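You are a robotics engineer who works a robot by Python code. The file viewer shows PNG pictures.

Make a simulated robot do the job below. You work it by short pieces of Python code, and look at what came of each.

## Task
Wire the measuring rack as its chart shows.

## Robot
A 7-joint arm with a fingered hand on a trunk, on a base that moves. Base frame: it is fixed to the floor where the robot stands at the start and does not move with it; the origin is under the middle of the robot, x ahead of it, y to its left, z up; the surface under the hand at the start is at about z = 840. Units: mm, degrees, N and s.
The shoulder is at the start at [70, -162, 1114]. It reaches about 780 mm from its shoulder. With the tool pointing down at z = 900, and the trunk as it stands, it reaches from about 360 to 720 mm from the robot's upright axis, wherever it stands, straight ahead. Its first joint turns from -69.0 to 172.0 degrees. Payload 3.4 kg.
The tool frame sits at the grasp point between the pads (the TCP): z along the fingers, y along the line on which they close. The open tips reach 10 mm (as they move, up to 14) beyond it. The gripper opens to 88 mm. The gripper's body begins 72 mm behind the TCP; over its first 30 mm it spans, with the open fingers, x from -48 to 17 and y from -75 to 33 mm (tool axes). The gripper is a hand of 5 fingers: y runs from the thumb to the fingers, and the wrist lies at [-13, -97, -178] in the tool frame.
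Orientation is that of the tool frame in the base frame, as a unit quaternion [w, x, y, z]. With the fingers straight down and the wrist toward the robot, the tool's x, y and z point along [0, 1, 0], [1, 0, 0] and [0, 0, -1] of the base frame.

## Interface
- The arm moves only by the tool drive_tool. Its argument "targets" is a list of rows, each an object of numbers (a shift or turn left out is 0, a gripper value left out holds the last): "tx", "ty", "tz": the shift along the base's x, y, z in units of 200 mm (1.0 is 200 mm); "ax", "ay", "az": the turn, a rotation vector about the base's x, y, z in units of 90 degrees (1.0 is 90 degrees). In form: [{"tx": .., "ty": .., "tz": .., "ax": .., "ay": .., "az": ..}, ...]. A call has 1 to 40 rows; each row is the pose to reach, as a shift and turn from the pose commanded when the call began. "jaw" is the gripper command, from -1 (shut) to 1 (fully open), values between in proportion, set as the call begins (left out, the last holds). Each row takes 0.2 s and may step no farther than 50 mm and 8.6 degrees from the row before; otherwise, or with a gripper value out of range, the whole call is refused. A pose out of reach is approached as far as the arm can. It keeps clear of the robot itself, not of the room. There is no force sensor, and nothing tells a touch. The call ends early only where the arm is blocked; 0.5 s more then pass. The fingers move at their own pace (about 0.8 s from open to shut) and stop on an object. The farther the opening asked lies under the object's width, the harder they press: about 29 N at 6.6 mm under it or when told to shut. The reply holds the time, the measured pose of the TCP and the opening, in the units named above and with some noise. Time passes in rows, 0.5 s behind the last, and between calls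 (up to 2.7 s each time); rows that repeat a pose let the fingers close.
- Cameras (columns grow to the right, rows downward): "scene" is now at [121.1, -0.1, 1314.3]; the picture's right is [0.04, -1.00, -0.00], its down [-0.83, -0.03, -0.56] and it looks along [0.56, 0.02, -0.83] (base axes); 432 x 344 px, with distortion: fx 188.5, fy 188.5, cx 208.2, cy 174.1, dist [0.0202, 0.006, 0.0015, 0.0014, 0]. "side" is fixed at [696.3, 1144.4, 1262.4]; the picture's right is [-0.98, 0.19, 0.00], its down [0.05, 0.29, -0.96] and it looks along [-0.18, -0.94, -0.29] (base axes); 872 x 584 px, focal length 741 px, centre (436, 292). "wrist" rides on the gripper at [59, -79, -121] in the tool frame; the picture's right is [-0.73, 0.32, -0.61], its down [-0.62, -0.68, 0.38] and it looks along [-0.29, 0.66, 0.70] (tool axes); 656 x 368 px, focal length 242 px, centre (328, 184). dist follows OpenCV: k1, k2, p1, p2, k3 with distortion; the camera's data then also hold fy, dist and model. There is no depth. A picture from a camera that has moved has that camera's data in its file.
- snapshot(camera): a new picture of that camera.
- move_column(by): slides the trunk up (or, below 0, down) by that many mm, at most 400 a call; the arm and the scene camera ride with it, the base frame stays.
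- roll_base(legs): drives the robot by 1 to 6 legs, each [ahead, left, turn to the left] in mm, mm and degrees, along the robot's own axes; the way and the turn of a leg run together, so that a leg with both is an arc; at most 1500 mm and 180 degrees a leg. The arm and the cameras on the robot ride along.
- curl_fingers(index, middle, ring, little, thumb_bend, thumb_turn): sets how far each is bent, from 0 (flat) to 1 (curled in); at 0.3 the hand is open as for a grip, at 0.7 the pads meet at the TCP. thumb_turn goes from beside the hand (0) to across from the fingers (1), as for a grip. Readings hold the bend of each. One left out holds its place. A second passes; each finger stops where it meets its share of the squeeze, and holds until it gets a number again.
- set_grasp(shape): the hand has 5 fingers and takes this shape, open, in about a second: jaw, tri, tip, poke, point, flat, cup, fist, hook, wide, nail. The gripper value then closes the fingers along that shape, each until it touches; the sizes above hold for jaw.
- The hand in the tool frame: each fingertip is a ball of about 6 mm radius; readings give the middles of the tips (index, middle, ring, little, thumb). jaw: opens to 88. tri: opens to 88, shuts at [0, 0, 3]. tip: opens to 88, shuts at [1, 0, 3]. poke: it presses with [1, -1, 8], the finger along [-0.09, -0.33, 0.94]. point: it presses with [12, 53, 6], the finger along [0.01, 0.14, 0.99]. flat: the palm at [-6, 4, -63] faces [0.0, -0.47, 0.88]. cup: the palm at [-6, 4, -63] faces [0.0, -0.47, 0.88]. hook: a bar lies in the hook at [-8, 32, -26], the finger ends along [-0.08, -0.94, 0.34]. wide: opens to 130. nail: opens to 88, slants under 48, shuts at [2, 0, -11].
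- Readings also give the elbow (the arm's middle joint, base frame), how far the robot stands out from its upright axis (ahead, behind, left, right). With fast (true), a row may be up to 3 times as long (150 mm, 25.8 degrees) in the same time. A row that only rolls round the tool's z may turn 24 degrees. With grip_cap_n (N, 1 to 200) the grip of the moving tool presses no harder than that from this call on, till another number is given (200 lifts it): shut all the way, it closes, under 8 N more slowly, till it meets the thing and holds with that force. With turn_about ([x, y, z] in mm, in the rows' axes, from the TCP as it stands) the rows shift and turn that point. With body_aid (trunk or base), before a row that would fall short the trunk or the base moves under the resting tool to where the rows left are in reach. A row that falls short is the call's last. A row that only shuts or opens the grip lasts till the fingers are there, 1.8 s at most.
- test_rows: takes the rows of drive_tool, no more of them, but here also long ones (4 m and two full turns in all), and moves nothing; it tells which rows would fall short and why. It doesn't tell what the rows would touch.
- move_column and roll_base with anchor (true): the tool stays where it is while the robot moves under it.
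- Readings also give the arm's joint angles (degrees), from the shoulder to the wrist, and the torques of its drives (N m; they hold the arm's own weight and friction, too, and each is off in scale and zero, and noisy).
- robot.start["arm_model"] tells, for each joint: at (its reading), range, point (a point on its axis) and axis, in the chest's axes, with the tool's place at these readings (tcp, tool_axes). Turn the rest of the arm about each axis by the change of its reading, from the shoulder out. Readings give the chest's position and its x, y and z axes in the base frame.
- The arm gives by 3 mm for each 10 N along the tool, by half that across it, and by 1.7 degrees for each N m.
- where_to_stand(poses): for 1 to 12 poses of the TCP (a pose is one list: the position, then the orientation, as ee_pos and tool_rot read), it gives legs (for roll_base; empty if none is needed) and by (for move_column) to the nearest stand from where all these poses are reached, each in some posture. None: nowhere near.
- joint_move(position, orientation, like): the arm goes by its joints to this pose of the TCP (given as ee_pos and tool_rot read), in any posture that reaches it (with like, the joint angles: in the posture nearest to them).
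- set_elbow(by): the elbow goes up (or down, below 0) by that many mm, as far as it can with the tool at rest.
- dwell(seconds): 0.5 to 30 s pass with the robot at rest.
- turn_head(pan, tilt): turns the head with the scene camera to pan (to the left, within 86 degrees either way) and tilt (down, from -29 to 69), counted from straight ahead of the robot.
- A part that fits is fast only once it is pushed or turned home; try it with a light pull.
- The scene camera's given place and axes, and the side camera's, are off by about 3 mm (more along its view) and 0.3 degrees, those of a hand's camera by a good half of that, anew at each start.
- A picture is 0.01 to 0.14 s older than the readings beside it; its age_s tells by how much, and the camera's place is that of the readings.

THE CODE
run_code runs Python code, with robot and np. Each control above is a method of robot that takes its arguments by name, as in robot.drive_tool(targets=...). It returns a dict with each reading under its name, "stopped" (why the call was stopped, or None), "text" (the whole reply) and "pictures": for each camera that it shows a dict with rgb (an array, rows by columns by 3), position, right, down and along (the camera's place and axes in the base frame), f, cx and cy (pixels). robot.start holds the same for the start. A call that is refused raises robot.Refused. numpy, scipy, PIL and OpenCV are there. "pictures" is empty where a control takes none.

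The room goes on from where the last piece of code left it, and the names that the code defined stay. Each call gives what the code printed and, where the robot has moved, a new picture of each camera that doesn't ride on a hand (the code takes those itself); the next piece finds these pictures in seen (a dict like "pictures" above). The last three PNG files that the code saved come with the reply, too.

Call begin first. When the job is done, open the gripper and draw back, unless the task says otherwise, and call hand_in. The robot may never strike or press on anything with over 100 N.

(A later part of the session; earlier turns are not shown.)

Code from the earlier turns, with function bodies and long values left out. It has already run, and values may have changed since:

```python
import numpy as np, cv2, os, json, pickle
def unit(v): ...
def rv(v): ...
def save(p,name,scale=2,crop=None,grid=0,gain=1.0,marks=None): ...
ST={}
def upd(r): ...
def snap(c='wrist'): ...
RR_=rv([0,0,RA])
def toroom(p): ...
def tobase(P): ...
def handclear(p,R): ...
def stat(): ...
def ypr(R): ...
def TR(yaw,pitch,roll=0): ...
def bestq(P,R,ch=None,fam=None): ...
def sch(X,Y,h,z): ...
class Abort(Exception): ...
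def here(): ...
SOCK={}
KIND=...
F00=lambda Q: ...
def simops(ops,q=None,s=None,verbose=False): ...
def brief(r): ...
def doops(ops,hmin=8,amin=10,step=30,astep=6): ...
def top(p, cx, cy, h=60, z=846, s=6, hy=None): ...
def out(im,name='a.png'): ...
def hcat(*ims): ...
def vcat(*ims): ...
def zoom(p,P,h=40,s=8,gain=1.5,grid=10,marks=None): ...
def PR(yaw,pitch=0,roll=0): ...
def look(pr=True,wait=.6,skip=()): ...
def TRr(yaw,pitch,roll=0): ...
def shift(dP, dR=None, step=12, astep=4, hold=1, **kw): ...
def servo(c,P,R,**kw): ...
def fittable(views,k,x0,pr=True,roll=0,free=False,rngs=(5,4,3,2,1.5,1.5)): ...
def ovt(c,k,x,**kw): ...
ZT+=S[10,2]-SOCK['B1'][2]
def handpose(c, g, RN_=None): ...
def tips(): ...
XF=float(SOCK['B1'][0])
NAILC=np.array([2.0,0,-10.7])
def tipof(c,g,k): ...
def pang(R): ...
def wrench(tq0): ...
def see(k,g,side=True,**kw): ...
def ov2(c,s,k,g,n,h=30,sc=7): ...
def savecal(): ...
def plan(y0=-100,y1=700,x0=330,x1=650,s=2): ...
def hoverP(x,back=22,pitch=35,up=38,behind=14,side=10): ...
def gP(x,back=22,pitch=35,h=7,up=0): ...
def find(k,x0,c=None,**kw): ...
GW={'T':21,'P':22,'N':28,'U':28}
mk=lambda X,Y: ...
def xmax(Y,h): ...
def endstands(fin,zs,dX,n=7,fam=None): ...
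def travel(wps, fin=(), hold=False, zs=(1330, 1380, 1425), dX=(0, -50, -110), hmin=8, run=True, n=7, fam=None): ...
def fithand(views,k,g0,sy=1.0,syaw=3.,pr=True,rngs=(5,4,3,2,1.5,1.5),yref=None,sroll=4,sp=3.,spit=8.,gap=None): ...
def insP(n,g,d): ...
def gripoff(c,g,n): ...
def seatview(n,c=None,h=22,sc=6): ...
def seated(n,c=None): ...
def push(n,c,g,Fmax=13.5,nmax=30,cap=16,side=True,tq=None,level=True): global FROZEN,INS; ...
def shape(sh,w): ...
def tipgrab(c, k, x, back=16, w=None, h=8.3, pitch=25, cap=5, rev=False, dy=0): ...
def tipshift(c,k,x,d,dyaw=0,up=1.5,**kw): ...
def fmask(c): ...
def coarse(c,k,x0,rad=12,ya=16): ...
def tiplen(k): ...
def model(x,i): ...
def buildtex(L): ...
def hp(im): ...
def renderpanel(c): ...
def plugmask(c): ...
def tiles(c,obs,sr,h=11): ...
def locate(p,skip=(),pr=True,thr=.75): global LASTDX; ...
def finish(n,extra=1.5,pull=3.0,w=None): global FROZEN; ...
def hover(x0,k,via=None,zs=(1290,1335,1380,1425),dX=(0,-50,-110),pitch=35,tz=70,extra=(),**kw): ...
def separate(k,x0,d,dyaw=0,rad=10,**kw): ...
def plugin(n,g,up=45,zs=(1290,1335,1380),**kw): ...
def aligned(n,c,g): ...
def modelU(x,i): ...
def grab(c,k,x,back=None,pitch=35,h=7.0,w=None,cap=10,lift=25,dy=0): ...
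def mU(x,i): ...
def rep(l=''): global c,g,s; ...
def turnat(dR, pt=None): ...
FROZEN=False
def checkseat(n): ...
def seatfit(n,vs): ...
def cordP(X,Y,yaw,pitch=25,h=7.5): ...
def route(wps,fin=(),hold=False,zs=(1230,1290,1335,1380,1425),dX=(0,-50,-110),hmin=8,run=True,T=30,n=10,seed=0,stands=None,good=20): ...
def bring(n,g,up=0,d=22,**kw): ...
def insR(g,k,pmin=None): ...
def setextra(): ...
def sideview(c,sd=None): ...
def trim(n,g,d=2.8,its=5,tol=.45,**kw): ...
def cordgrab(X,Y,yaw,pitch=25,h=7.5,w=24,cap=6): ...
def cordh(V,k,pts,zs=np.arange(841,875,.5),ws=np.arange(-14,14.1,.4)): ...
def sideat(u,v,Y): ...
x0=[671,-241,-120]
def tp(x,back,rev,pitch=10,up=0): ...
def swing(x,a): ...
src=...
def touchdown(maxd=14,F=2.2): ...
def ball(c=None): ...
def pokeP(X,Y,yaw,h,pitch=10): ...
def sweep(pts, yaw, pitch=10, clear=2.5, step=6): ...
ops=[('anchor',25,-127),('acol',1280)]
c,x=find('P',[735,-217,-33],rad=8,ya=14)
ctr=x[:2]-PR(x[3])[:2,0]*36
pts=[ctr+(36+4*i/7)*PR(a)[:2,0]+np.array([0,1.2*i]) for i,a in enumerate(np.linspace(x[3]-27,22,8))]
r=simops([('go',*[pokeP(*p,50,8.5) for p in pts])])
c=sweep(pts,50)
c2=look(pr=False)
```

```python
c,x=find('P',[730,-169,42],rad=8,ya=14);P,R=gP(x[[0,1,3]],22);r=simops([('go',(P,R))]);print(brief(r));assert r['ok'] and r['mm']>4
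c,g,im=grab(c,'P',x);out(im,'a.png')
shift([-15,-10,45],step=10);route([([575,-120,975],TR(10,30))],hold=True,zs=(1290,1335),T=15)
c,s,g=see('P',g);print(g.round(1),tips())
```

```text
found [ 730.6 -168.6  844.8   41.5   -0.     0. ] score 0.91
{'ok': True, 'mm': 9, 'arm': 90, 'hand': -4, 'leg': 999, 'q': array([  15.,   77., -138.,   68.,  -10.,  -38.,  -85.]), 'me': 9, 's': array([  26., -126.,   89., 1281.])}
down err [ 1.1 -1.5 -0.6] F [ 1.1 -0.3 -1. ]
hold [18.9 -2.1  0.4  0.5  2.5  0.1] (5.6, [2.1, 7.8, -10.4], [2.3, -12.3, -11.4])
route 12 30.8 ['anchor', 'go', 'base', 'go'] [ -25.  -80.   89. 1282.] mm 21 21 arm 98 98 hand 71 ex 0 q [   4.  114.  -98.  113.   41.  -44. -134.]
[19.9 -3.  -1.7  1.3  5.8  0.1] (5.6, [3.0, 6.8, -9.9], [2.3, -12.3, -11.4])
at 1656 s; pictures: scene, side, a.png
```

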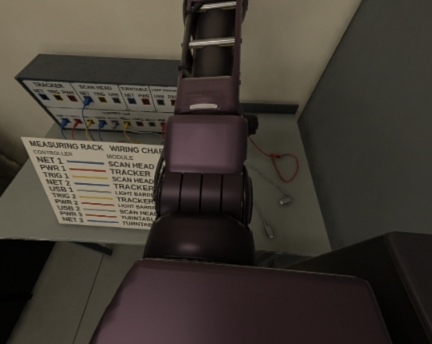

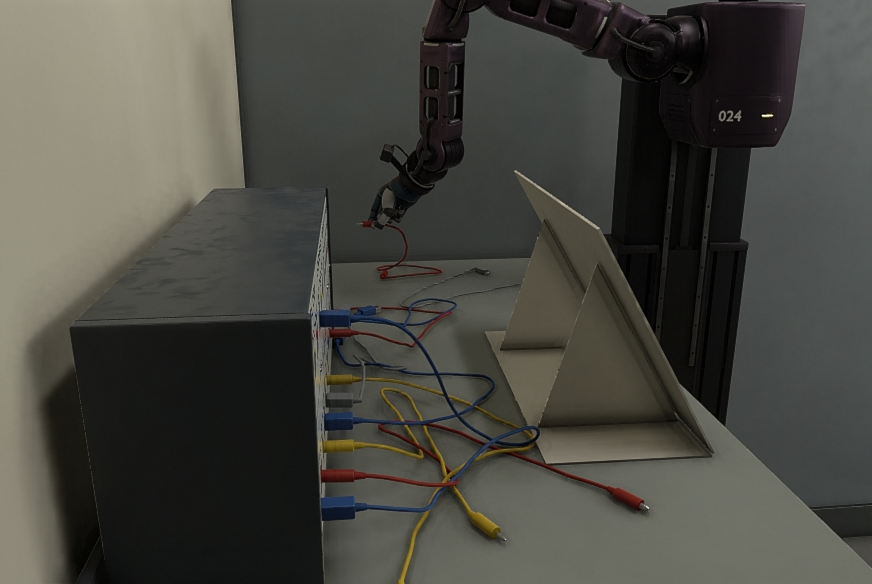

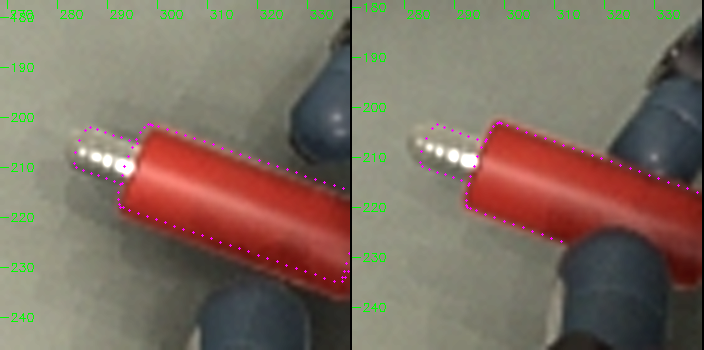

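```python
n='B7';travel([([572,345,955],TR(3,30))],[insP(n,g,0)],hold=True,zs=(1290,1335));c,s,g=see('P',g,rngs=(5,4,3,2,1.5));print(g.round(1),tips())
c,s,g=plugin(n,g)
if not aligned(n,c,g): c,s,g=trim(n,g)
out(ov2(c,s,'P',g,n,h=30,sc=10));print(aligned(n,c,g),tips())
```

```text
travel A [  25.  352.   89. 1335.] mm 24 28 arm 47 73 hand 58 ex 0 q [  -0.   88.  -90.   88.   58.  -45. -137.]
[20.  -2.7 -0.9  6.6 13.4  0.1] (5.7, [3.0, 6.8, -9.9], [1.4, -10.8, -12.1])
travel A [  25.  352.   90. 1290.] mm 24 32 arm 51 60 hand 12 ex 0 q [  -0.   96.  -91.   93.   62.  -43. -140.]
B7 tip [-8.9 -0.2  0. ] ang [3.5 7.9 0.7] g [20.6 -3.6 -2.5  6.6 13.5  0.1] loc 190 cam gap 40.1
B7 tip [-2.7  0.   0.3] ang [3.6 7.4 0.7] g [20.5 -3.7 -2.4  6.8 13.   0.1] loc 156 cam gap 33.7
True (5.7, [3.3, 6.6, -9.5], [1.4, -10.8, -12.1])
at 1675 s; pictures: scene, side, a.png
```

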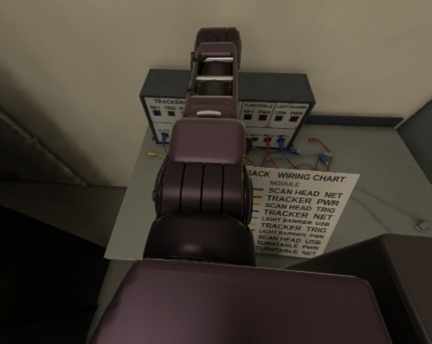

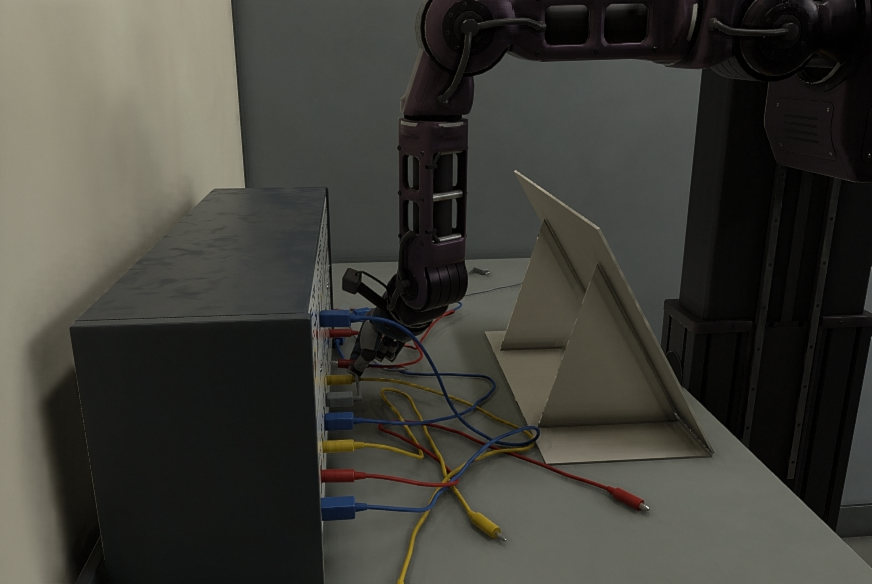

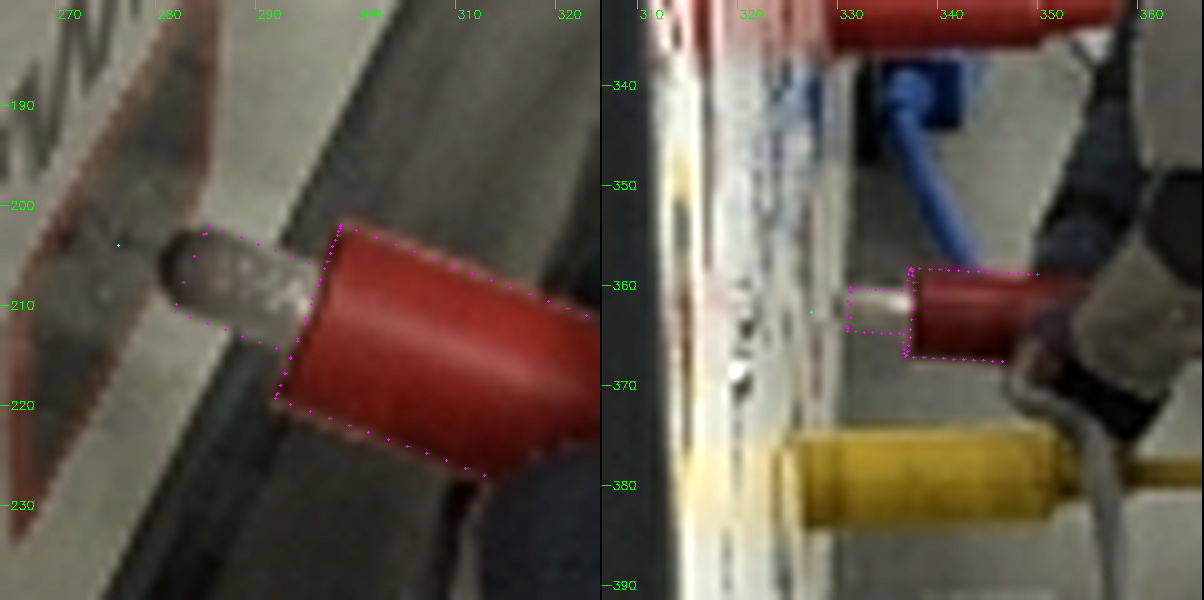

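```python
c,s,g,res=push(n,c,g);im0=ov2(c,s,'P',g,n,h=30,sc=6)
if res=='home':
    im=finish(n,extra=2);im2=checkseat(n);savecal();out(vcat(im0,hcat(im,im2)),'a.png')
else: out(im0)
```

```text
-2.7(0,0,0) -1.7(0,0,0) -0.4(0,1,0) 0.5(1,0,0) 1.2(3,-0,0) 1.7(3,1,0) 2.1(4,1,1) 2.4(5,1,-0) 3.2(5,1,1) 3.8(8,1,-0) 3.4(10,1,0) 4.5(11,0,-0) 4.9(13,1,-0) 5.1(14,1,-1) 4.4(15,1,-1)
push: force F [15.2  1.  -0.6] ang [5.1 2.4 0.8] g [15.3 -2.8 -2.4  8.5  8.2  0.1] gap 21.1 fingers -20.9
at 1691 s; pictures: scene, side, a.png
```

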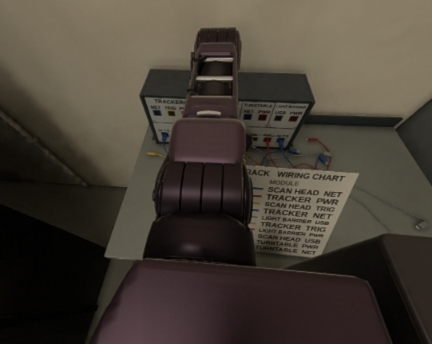

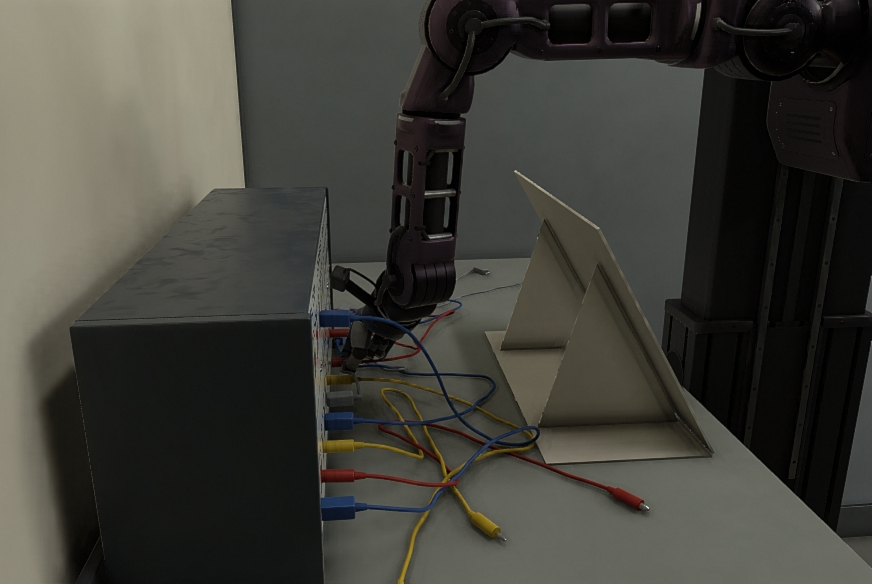

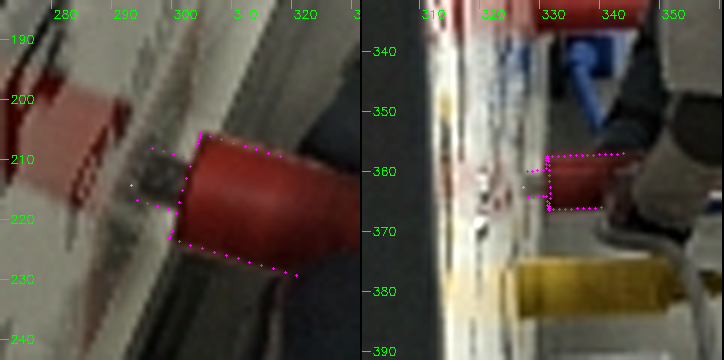

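```python
src='''
def unjam(n,c,g,side=True,rounds=2,Fmax=15.5):
    global FROZEN
    k=KIND[n];tq0=INS['tq0'];L=tiplen(k);FROZEN=True;res='stuck';s=None
    def rep():
        nonlocal c,s,g
        g1=g.copy();c,s,g=see(k,g,side=side,sp=1.3,spit=3,sy=1,syaw=3,sroll=1.5)
        if np.linalg.norm(g[:3]-g1[:3])>4: g=g1
        t=tipof(c,g,k)-SOCK[n];a=pang(handpose(c,g)[1]);F=wrench(tq0);gap=XF-toroom(c['position'])[0]
        print('  tip',t.round(1),'ang',a.round(1),'F',F.round(1),'gap',round(gap,1));return t,a,F,gap
    try:
        for r in range(rounds):
            F=wrench(tq0);shift([-max(0,F[0]-6)/2,0,0],step=2);t,a,F,gap=rep()
            if gap<21 and SOCK[n][2]<950:
                ax=c['R'][:,1];dR=rv(unit(np.r_[ax[:2],0])*3);v=c['R']@NAILC
                if (dR@c['R'])[0,2]<c['R'][0,2]: dR=dR.T
                shift(v-dR@v,dR,step=2,astep=1.5);t,a,F,gap=rep()
            for j in range(2):
                d=np.clip(np.r_[a[0]*.5,a[1]*.35],-1.8,1.8)*(np.abs(F[1:])<4)
                if np.abs(d).max()<.6: break
                shift(np.r_[0,d],step=2);t,a,F,gap=rep()
            for i in range(8):
                if t[0]>L-.7 and F[0]>9: res='home';break
                if F[0]>Fmax or (gap<14.5 and SOCK[n][2]<950): break
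                shift([1.3,-.25*F[1]*(abs(F[1])>3),-.25*F[2]*(abs(F[2])>2)],step=2);t,a,F,gap=rep()
            if res=='home': break
    finally: FROZEN=False
    print('unjam',res);return c,s or sideview(c),g,res
'''
open('lib46.py','w').write(src);exec(src)
c,s,g,res=unjam(n,c,g);out(ov2(c,s,'P',g,n,h=30,sc=9));print(tips(),ypr(RR_@c['R']))
```

```text
tip [5.4 1.  1.1] ang [3.4 1.8 0.6] F [6.5 2.2 1. ] gap 21.5
  tip [5.4 1.4 1.4] ang [2.1 2.2 0.5] F [7.3 3.  0.1] gap 21.7
  tip [4.7 0.5 1.7] ang [2.9 4.  0.6] F [7.4 3.1 0.8] gap 23.0
  tip [4.7 0.3 1.5] ang [2.3 3.  0.5] F [8.2 3.2 1.2] gap 22.7
  tip [ 5.2 -0.2  1.1] ang [3.1 1.5 0.6] F [11.   1.1  0.1] gap 21.9
  tip [ 7.5 -0.   0.5] ang [2.6 0.4 0.6] F [9.3 1.4 0.3] gap 19.5
  tip [7.6 0.1 0.7] ang [3.1 0.7 0.6] F [9.6 1.5 1.1] gap 19.2
  tip [ 8.8 -0.  -0.4] ang [-0.8 -4.9  0.1] F [10.9  0.9  0. ] gap 17.8
unjam home
(6.0, [2.8, 8.1, -9.6], [-1.7, -10.1, -12.8]) [-3.27 29.12 -0.25]
at 1699 s; pictures: scene, side, a.png
```

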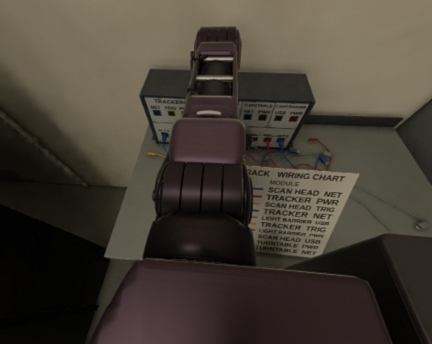

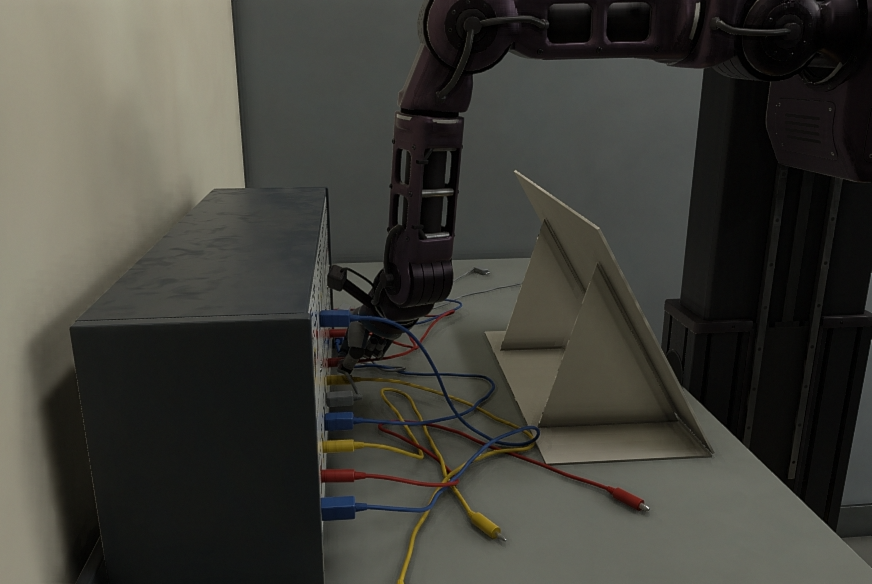

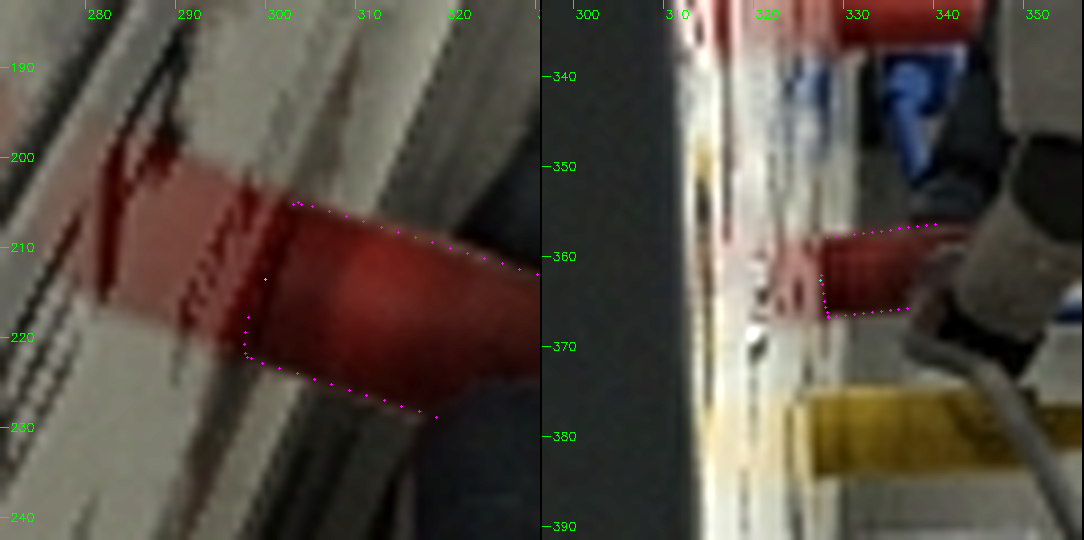

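```python
im=finish(n,extra=2);im2=checkseat(n);savecal();out(hcat(im,im2),'a.png');c=look(pr=False);s=sideview(c)
print([(m,seatfit(m,[s]).round(1)) for m in('B5','B6','B7')]);out(plan(-400,450,200,680,2),'b.png')
```

```text
pressed 12.7 pulled -3.2 after 4
B7 seated [-0.3  0.1  0.6  1.1  1.9  0. ]
[('B5', array([-0.5, -0. ,  0.5, -1.5, -2.7, -0.3])), ('B6', array([-0. , -0.1,  0.5,  0.1,  0.9,  0. ])), ('B7', array([-0.4, -0. ,  0.5, -0.9,  1. , -0. ]))]
at 1711 s; pictures: scene, side, a.png, b.png
```

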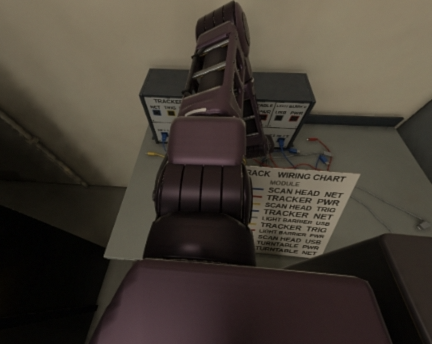

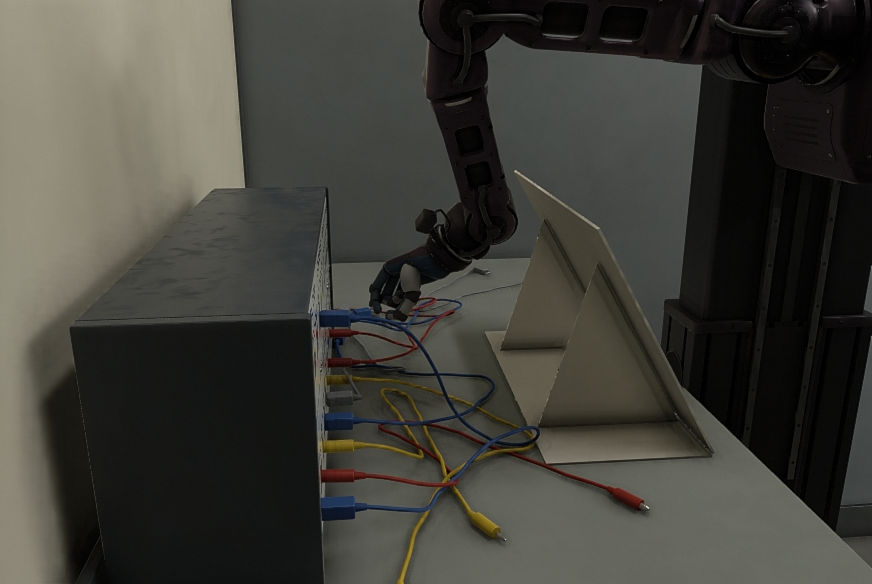

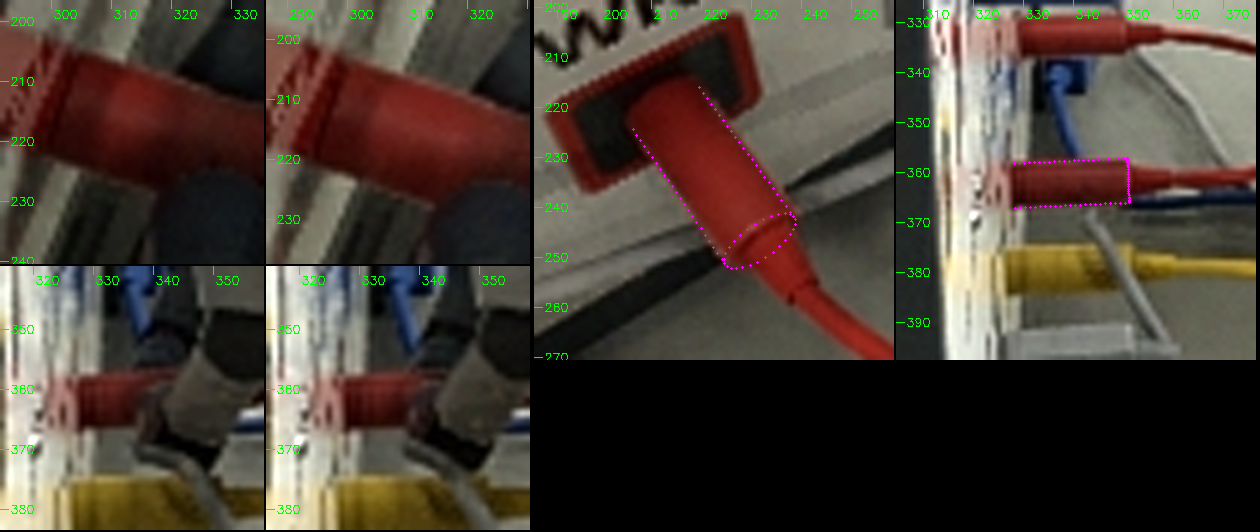

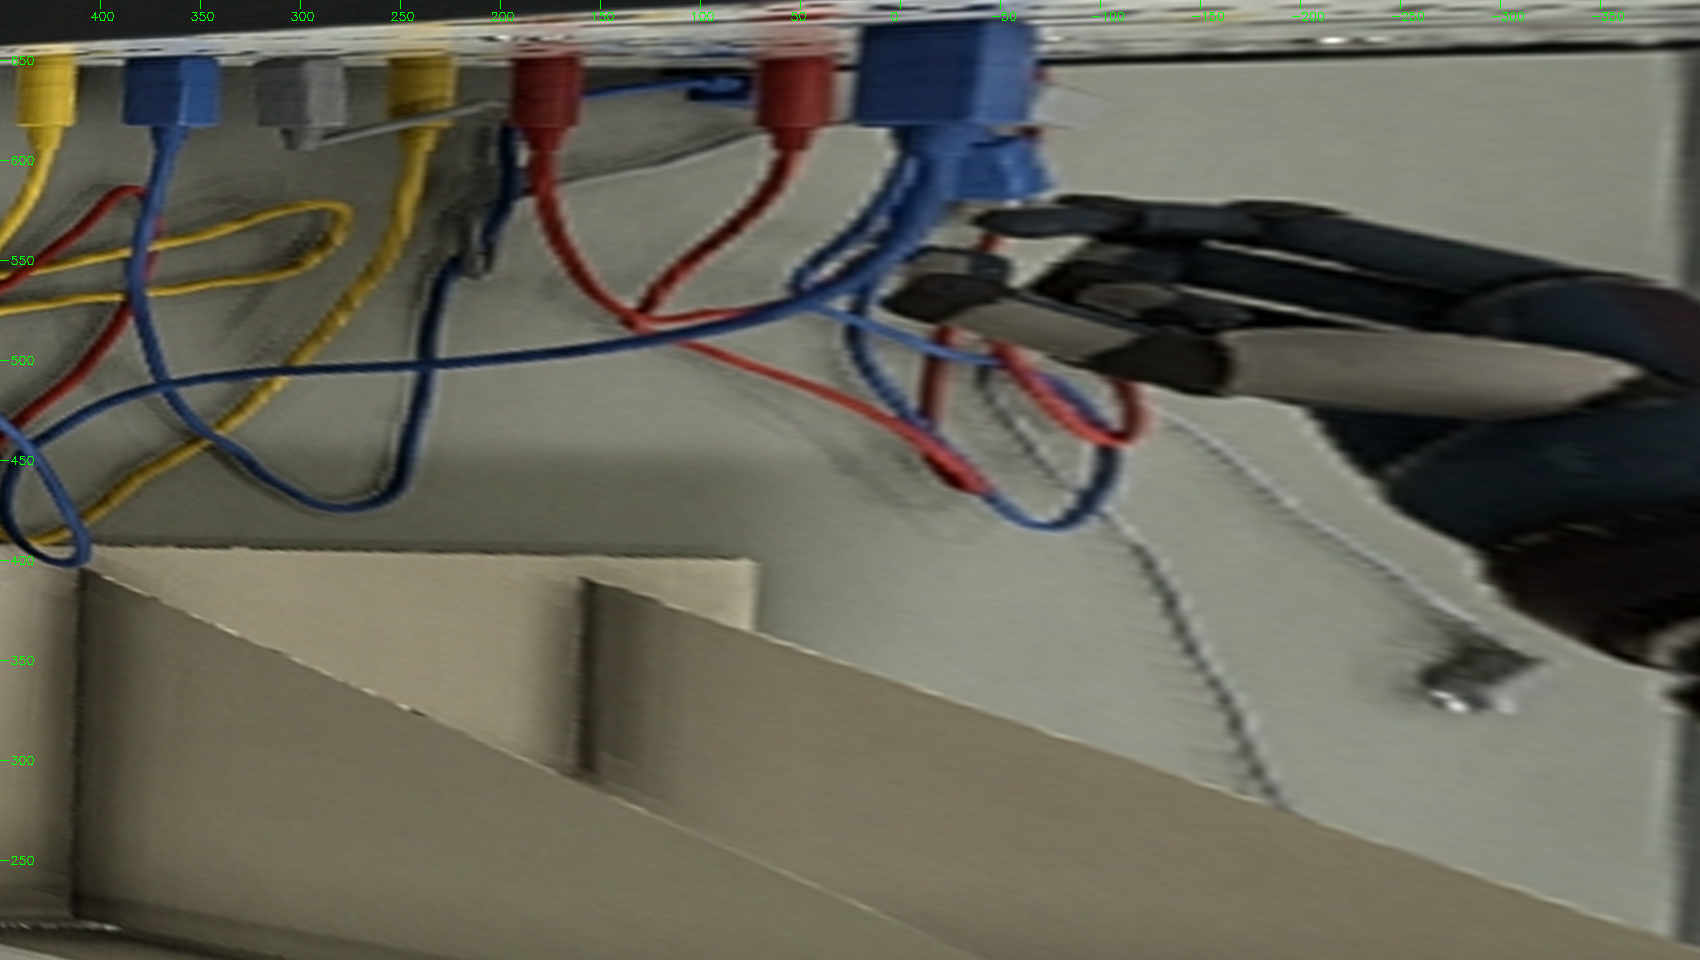

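```python
doops([('go',([560,250,1000],TR(25,20)))]);route([([500,-90,1010],TR(50,0))],zs=(1350,1423),dX=(0,-60,-130),T=15);c1=look(pr=False)
route([([300,-260,990],TR(70,0))],zs=(1350,1423),dX=(-60,-130,-200),T=15);c2=look(pr=False)
out(save(c1,None,2,gain=1.6),'a.png');out(save(c2,None,2,gain=1.6),'b.png');stat()
```

```text
route 12 28.0 ['acol', 'anchor', 'base', 'anchor', 'go'] [-105.  160.   90. 1423.] mm 23 23 arm 57 57 hand 70 ex 1 q [ -26.   74. -122.   67.  -45.  -33.  -70.]
route 33 22.5 ['anchor', 'go', 'base', 'anchor', 'go'] [-175. -115.   90. 1422.] mm 18 18 arm 84 84 hand 38 ex 49 q [ -26.   82. -103.  107.  -21.  -63. -131.]
t 1736.1 P [ 299.9 -260.4  991.7] ypr [70.   0.4 -0.1] q [ -32.   82.  -97.  107.  -22.  -64. -130.] elb [ 285.  -83. 1364.] w 19.7 stand [-174. -113.   90. 1422.] clr ('right', 153.2)
at 1736 s; pictures: scene, side, a.png, b.png
```

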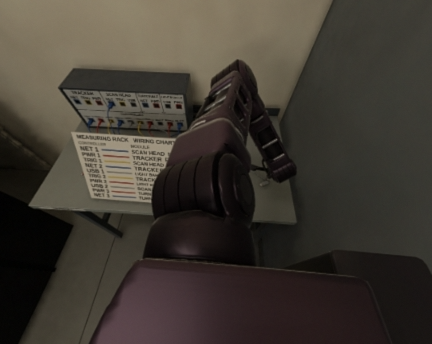

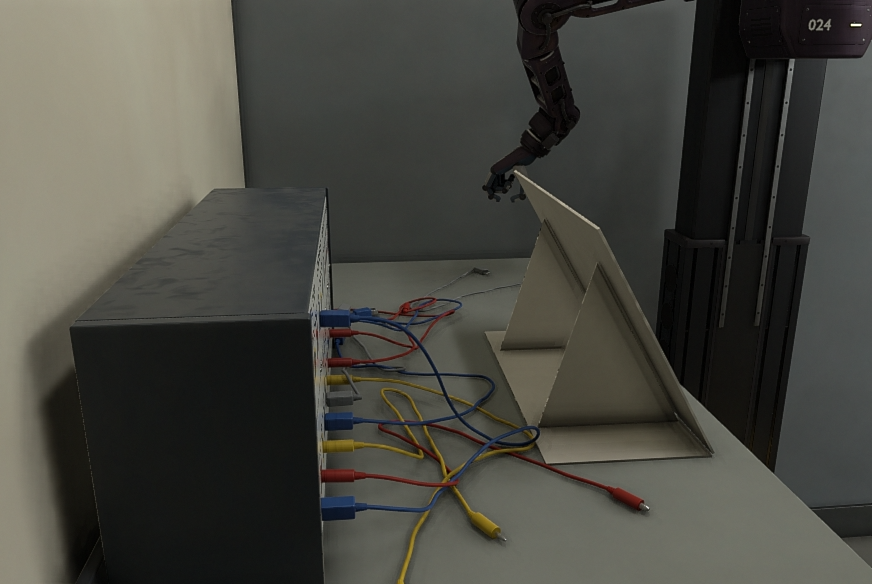

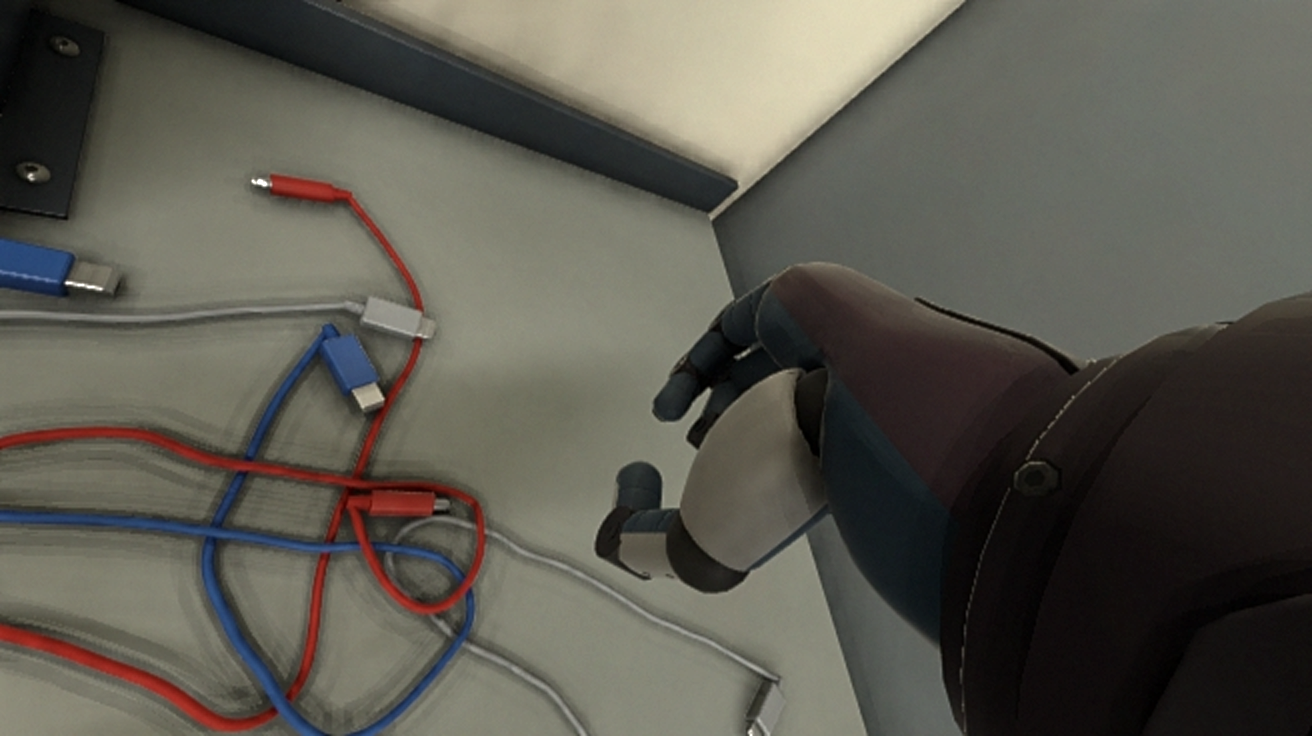

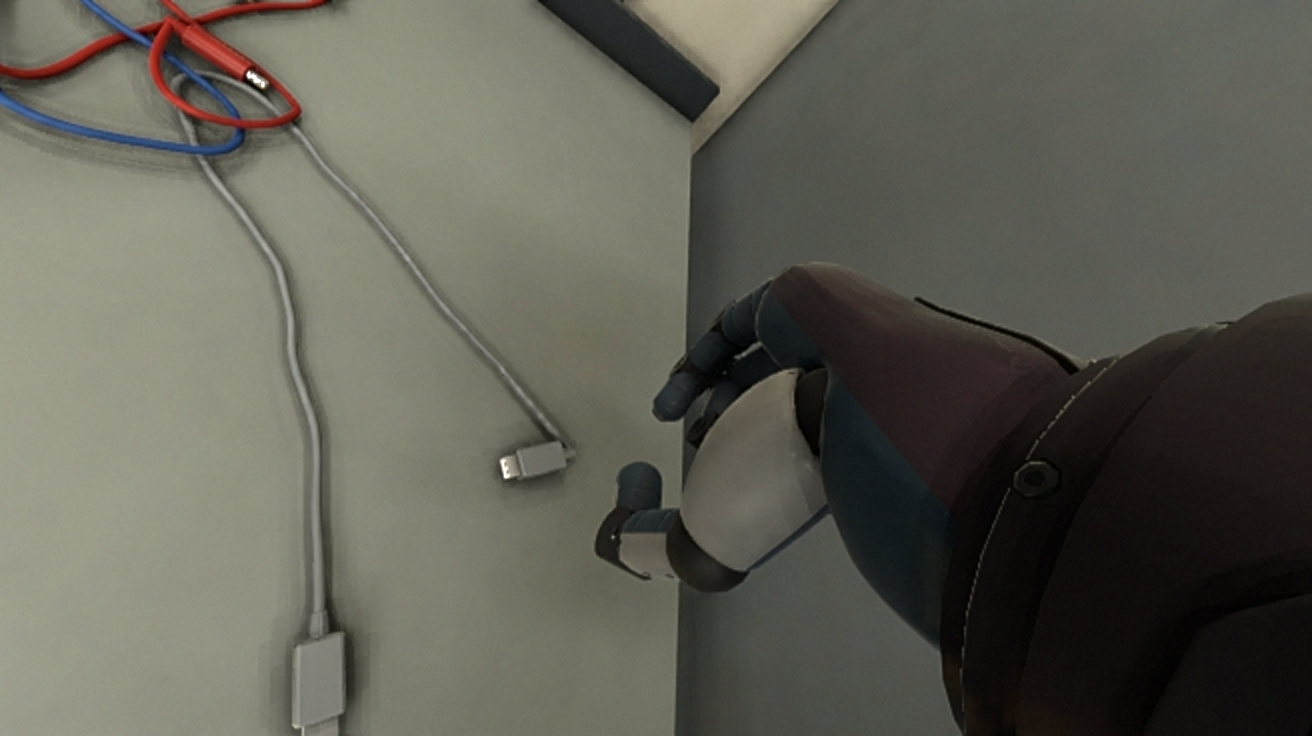

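```python
out(top(c2,300,-250,h=110,hy=110,s=4,z=845),'a.png')
x0=[336,-280,122]
fin=[tp(x0,15,False,15),tp(x0,15,False,10,up=100),([330,-290,1100],TR(70,10)),([350,-300,1220],TR(50,25))]
fin=[(np.array(P,float),R) for P,R in fin]
ops=route([tp(x0,25,False,15,up=40)],fin,zs=(1380,1423),dX=(-110,-160,-220),T=20,run=False)
```

```text
Traceback (most recent call last):
  File "code204", line 5, in <module>
    ops=route([tp(x0,25,False,15,up=40)],fin,zs=(1380,1423),dX=(-110,-160,-220),T=20,run=False)
Abort: no stand
at 1736 s; pictures: a.png
```

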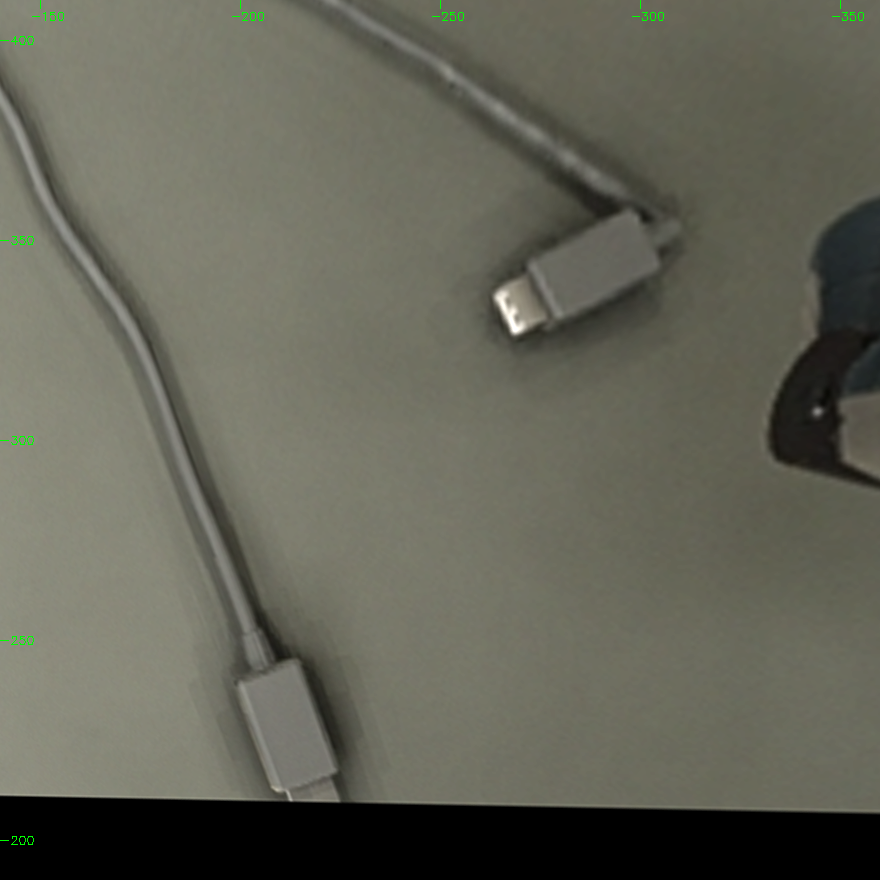

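```python
x0=[336,-275,117]
for rev,pitch in((False,0),(False,-8),(False,8),(True,10),(True,25)):
    P,R=tp(x0,14,rev,pitch);E=endstands([(P,R)],(1300,1360,1423),(0,-80,-160,-240),3)
    print(rev,pitch,min(handclear(tobase(P),R)['right'],999),[(round(float(e[0])),)+e[1:] for e in E],None if not E else bestq(P,R,sch(E[0][1],E[0][2],90,E[0][3]),fam=F00)[1].round(0))
for P,R in [([330,-280,1100],TR(70,10)),([360,-290,1220],TR(50,25)),([400,-300,1240],TR(30,35))]:
    print(endstands([(np.array(P,float),R)],(1360,1423),(-80,-160,-240,-300),3))
```

```text
False 0 70.0 [(27, -135, -107, 1423), (25, -215, -142, 1360), (20, -55, -37, 1423)] [ -36.   44.  -95.   42.  -51.  -62. -138.]
False -8 87.1 [(29, -215, -142, 1423), (28, -215, -107, 1360), (27, -135, -72, 1423)] [ -26.   50. -109.   38.  -42.  -50. -138.]
False 8 53.2 [(16, 25, -38, 1423), (16, -55, -108, 1423), (15, -135, -143, 1423)] [ -49.   19.  -66.   24.  -80.  -70. -136.]
True 10 129.8 [(30, 25, -1, 1360), (30, 25, 34, 1423), (28, 25, -36, 1423)] [ -28.   60. -108.   75. -125.  -23.   97.]
True 25 139.4 [(32, 25, -106, 1423), (31, 25, -141, 1360), (30, 25, -36, 1423)] [ -29.   59.  -72.   77.   97.  -27. -124.]
[(np.float64(22.009758097966955), -275, -135, 1360), (np.float64(20.04309143130029), -275, -135, 1423), (np.float64(19.273575235366376), -275, -65, 1423)]
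[(np.float64(20.476424764633624), -275, -145, 1423), (np.float64(12.343091431300293), -275, -145, 1360), (np.float64(4.940241902033042), -275, -75, 1423)]
[(np.float64(24.043091431300294), -215, -120, 1423), (np.float64(19.606908568699712), -275, -85, 1423), (np.float64(14.509758097966957), -215, -120, 1360)]
at 1736 s; pictures: none, as the robot has not moved
```

```python
fin=[tp(x0,14,False,-3),tp(x0,14,False,-3,up=60),([345,-275,1000],TR(85,0)),([370,-285,1120],TR(55,15)),([410,-300,1240],TR(30,35))]
fin=[(np.array(P,float),R) for P,R in fin]
ops=route([tp(x0,22,False,-3,up=42)],fin,stands=[(-215,-135,1423),(-195,-135,1423),(-230,-135,1400),(-175,-130,1423)],T=20,run=True);shape('tip',24)
c=look(pr=False);x=fittable([c],'U',x0,rngs=(5,4,3,2,1.5));xf=fittable([c,c2],'U',x0,free=True,rngs=(5,4,3,2,1.5))
out(hcat(ovt(c,'U',x,h=40,s=8,gain=1.8),ovt(c,'U',xf,h=40,s=8,gain=1.8),zoom(sideview(c),[340,-285,845],20,16,gain=1.5)));stat()
```

```text
route 12 27.3 ['anchor', 'go', 'base', 'go', 'acol'] [-230. -141.   90. 1400.] mm 22 20 arm 53 58 hand 69 ex 36 q [ -42.  109. -118.  106.  -45.  -58.  -42.]
fit n [146] med 0.39
plug [ 338.  -270.6  844.5  116.6   -0.    -0. ]
fit n [142, 157] med 0.33
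plug [ 332.8 -271.1  853.8  117.7   -0.5   -2.4]
t 1747.7 P [ 347.  -296.9  894.1] ypr [116.8  -2.8  -0.2] q [ -35.   61. -100.   51.  -52.  -59. -132.] elb [ 182. -175. 1259.] w 25.0 stand [-230. -141.   90. 1401.] clr ('right', 50.7)
at 1748 s; pictures: scene, side, a.png
```

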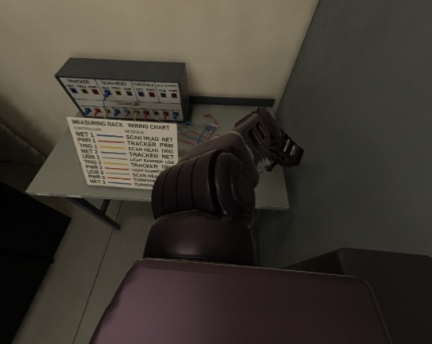

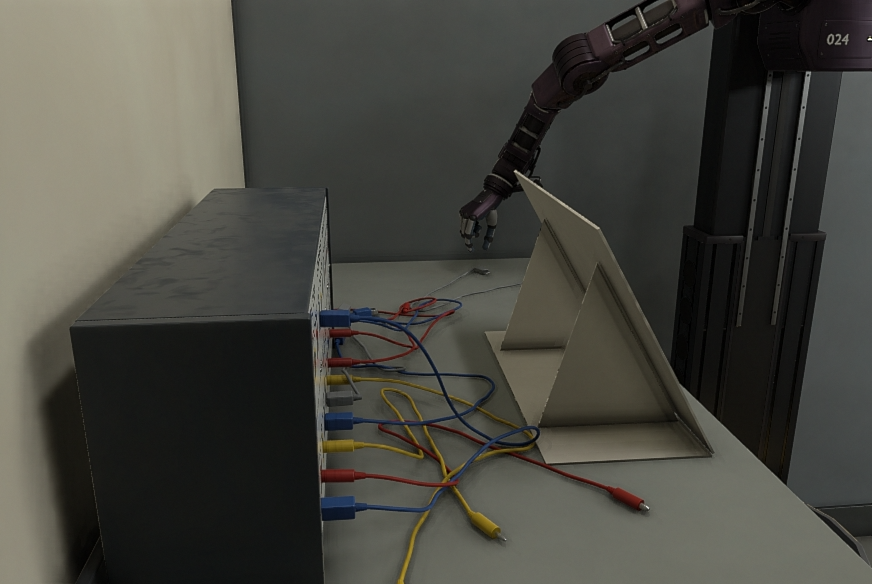

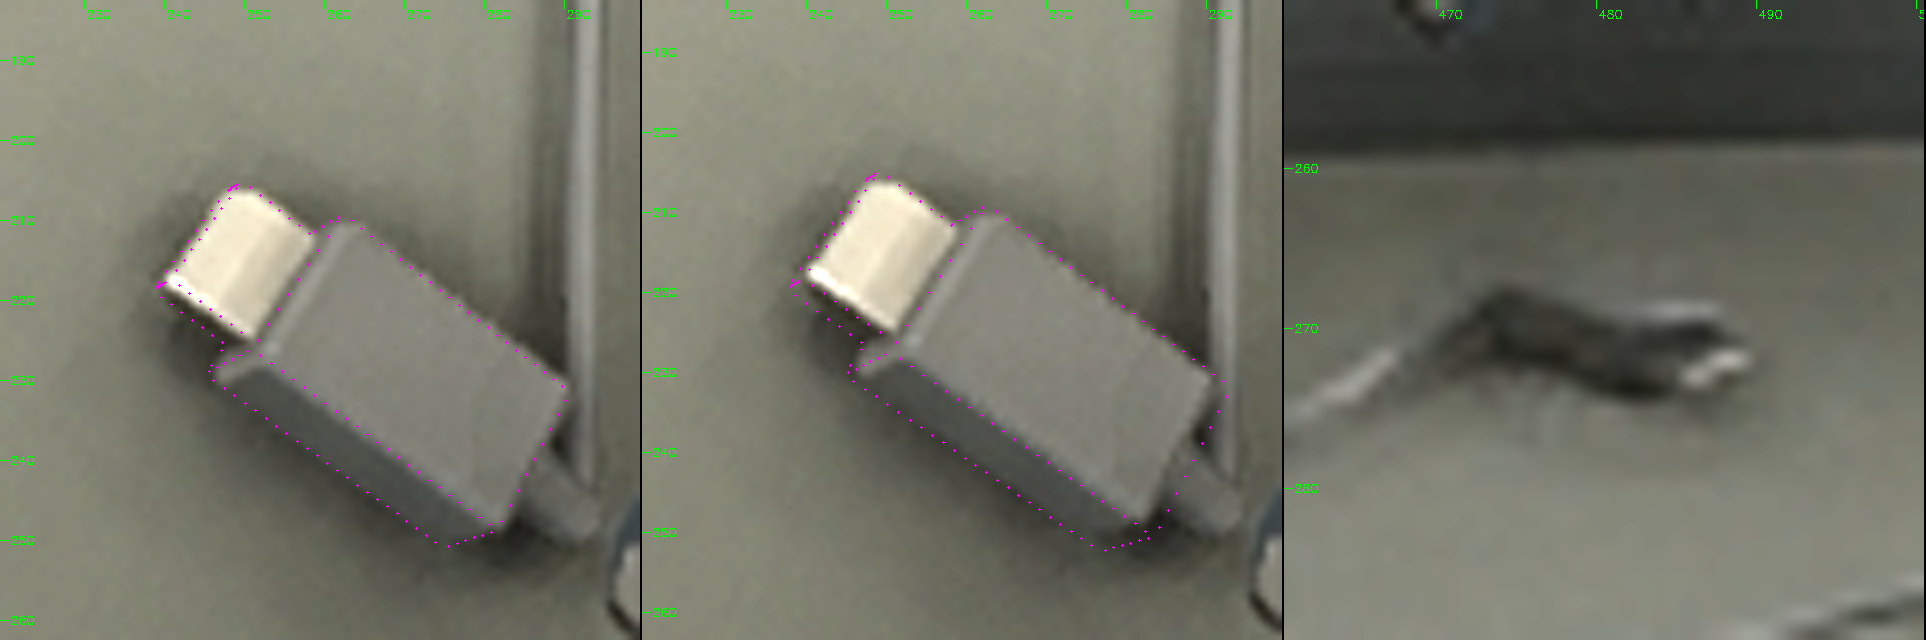

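```python
c0=tipgrab(c,'U',x,back=14,h=7.6,pitch=-3,cap=6,w=24);shift([0,0,25],step=6);c=look(pr=False);print(tips())
out(hcat(ovt(c0,'U',x,h=45,s=7,gain=1.8),zoom(c,c['P'],45,7,gain=1.8)));stat()
```

```text
tip down err [-0.4 -0.4 -0.6] F [-0.6  0.   0.8]
(14.4, [-0.2, 12.9, 3.4], [-0.7, -12.7, 2.3])
(14.4, [-0.2, 12.9, 3.4], [-0.7, -12.7, 2.3])
t 1757.5 P [ 342.3 -283.4  876.3] ypr [116.3  -2.8  -0.2] q [ -32.   60.  -99.   50.  -51.  -56. -134.] elb [ 179. -171. 1250.] w 14.4 stand [-230. -141.   90. 1401.] clr ('right', 64.8)
at 1757 s; pictures: scene, side, a.png
```

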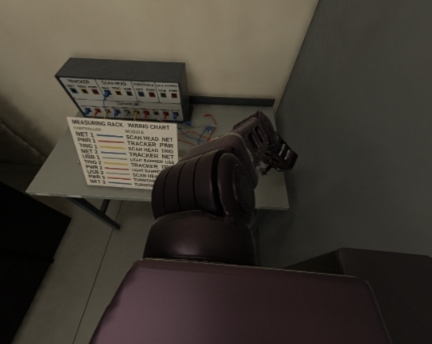

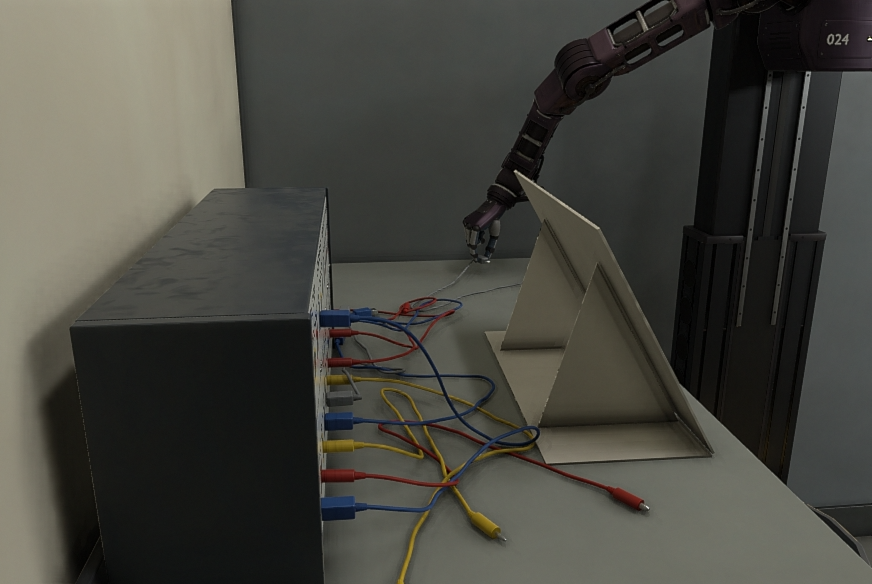

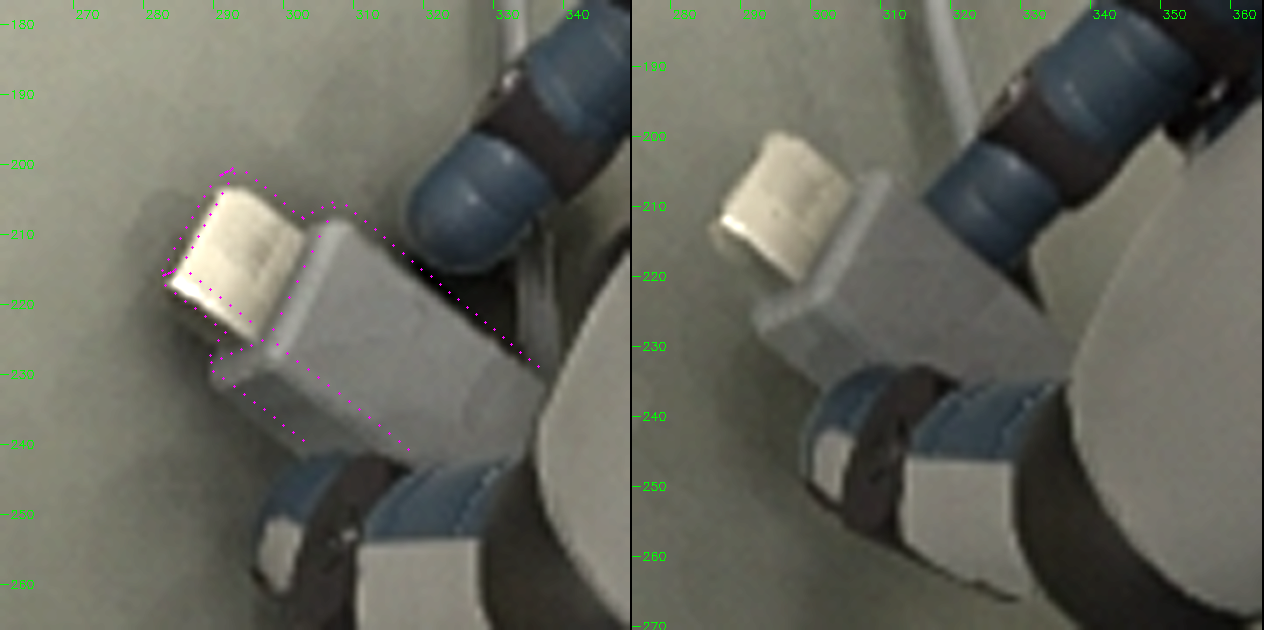

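```python
for wp in ([([320,-300,980],TR(85,0)),([320,-320,1090],TR(55,10)),([370,-330,1200],TR(30,28)),([400,-330,1250],TR(25,35))],[([345,-275,1000],TR(85,0)),([370,-295,1120],TR(55,15)),([410,-320,1260],TR(30,35))]):
    r=simops([('go',*wp)]);print(brief(r))
    if r['ok'] and r['mm']>6 and r['arm']>25 and r['hand']>15: break
else: raise Abort('none')
doops([('go',*wp)],step=14,astep=4);c=look(pr=False);print(tips());out(save(snap('side'),None,3,(330,0,620,340),gain=1.5),'b.png');out(zoom(c,c['P'],60,6,gain=1.8),'a.png');stat()
```

```text
{'ok': True, 'mm': 16, 'arm': 70, 'hand': 48, 'leg': 999, 'q': array([ -50.,  106., -117.,  105.,  -46.,  -61.,  -34.]), 'me': 16, 's': array([-230., -141.,   90., 1401.])}
(14.4, [-0.2, 12.9, 3.4], [-0.7, -12.7, 2.3])
t 1764.5 P [ 400.6 -328.3 1249.7] ypr [25.1 34.8  0. ] q [ -49.  106. -118.  105.  -46.  -61.  -34.] elb [ 233.  -31. 1451.] w 14.4 stand [-230. -141.   90. 1400.] clr ('right', 106.0)
at 1764 s; pictures: scene, side, b.png, a.png
```

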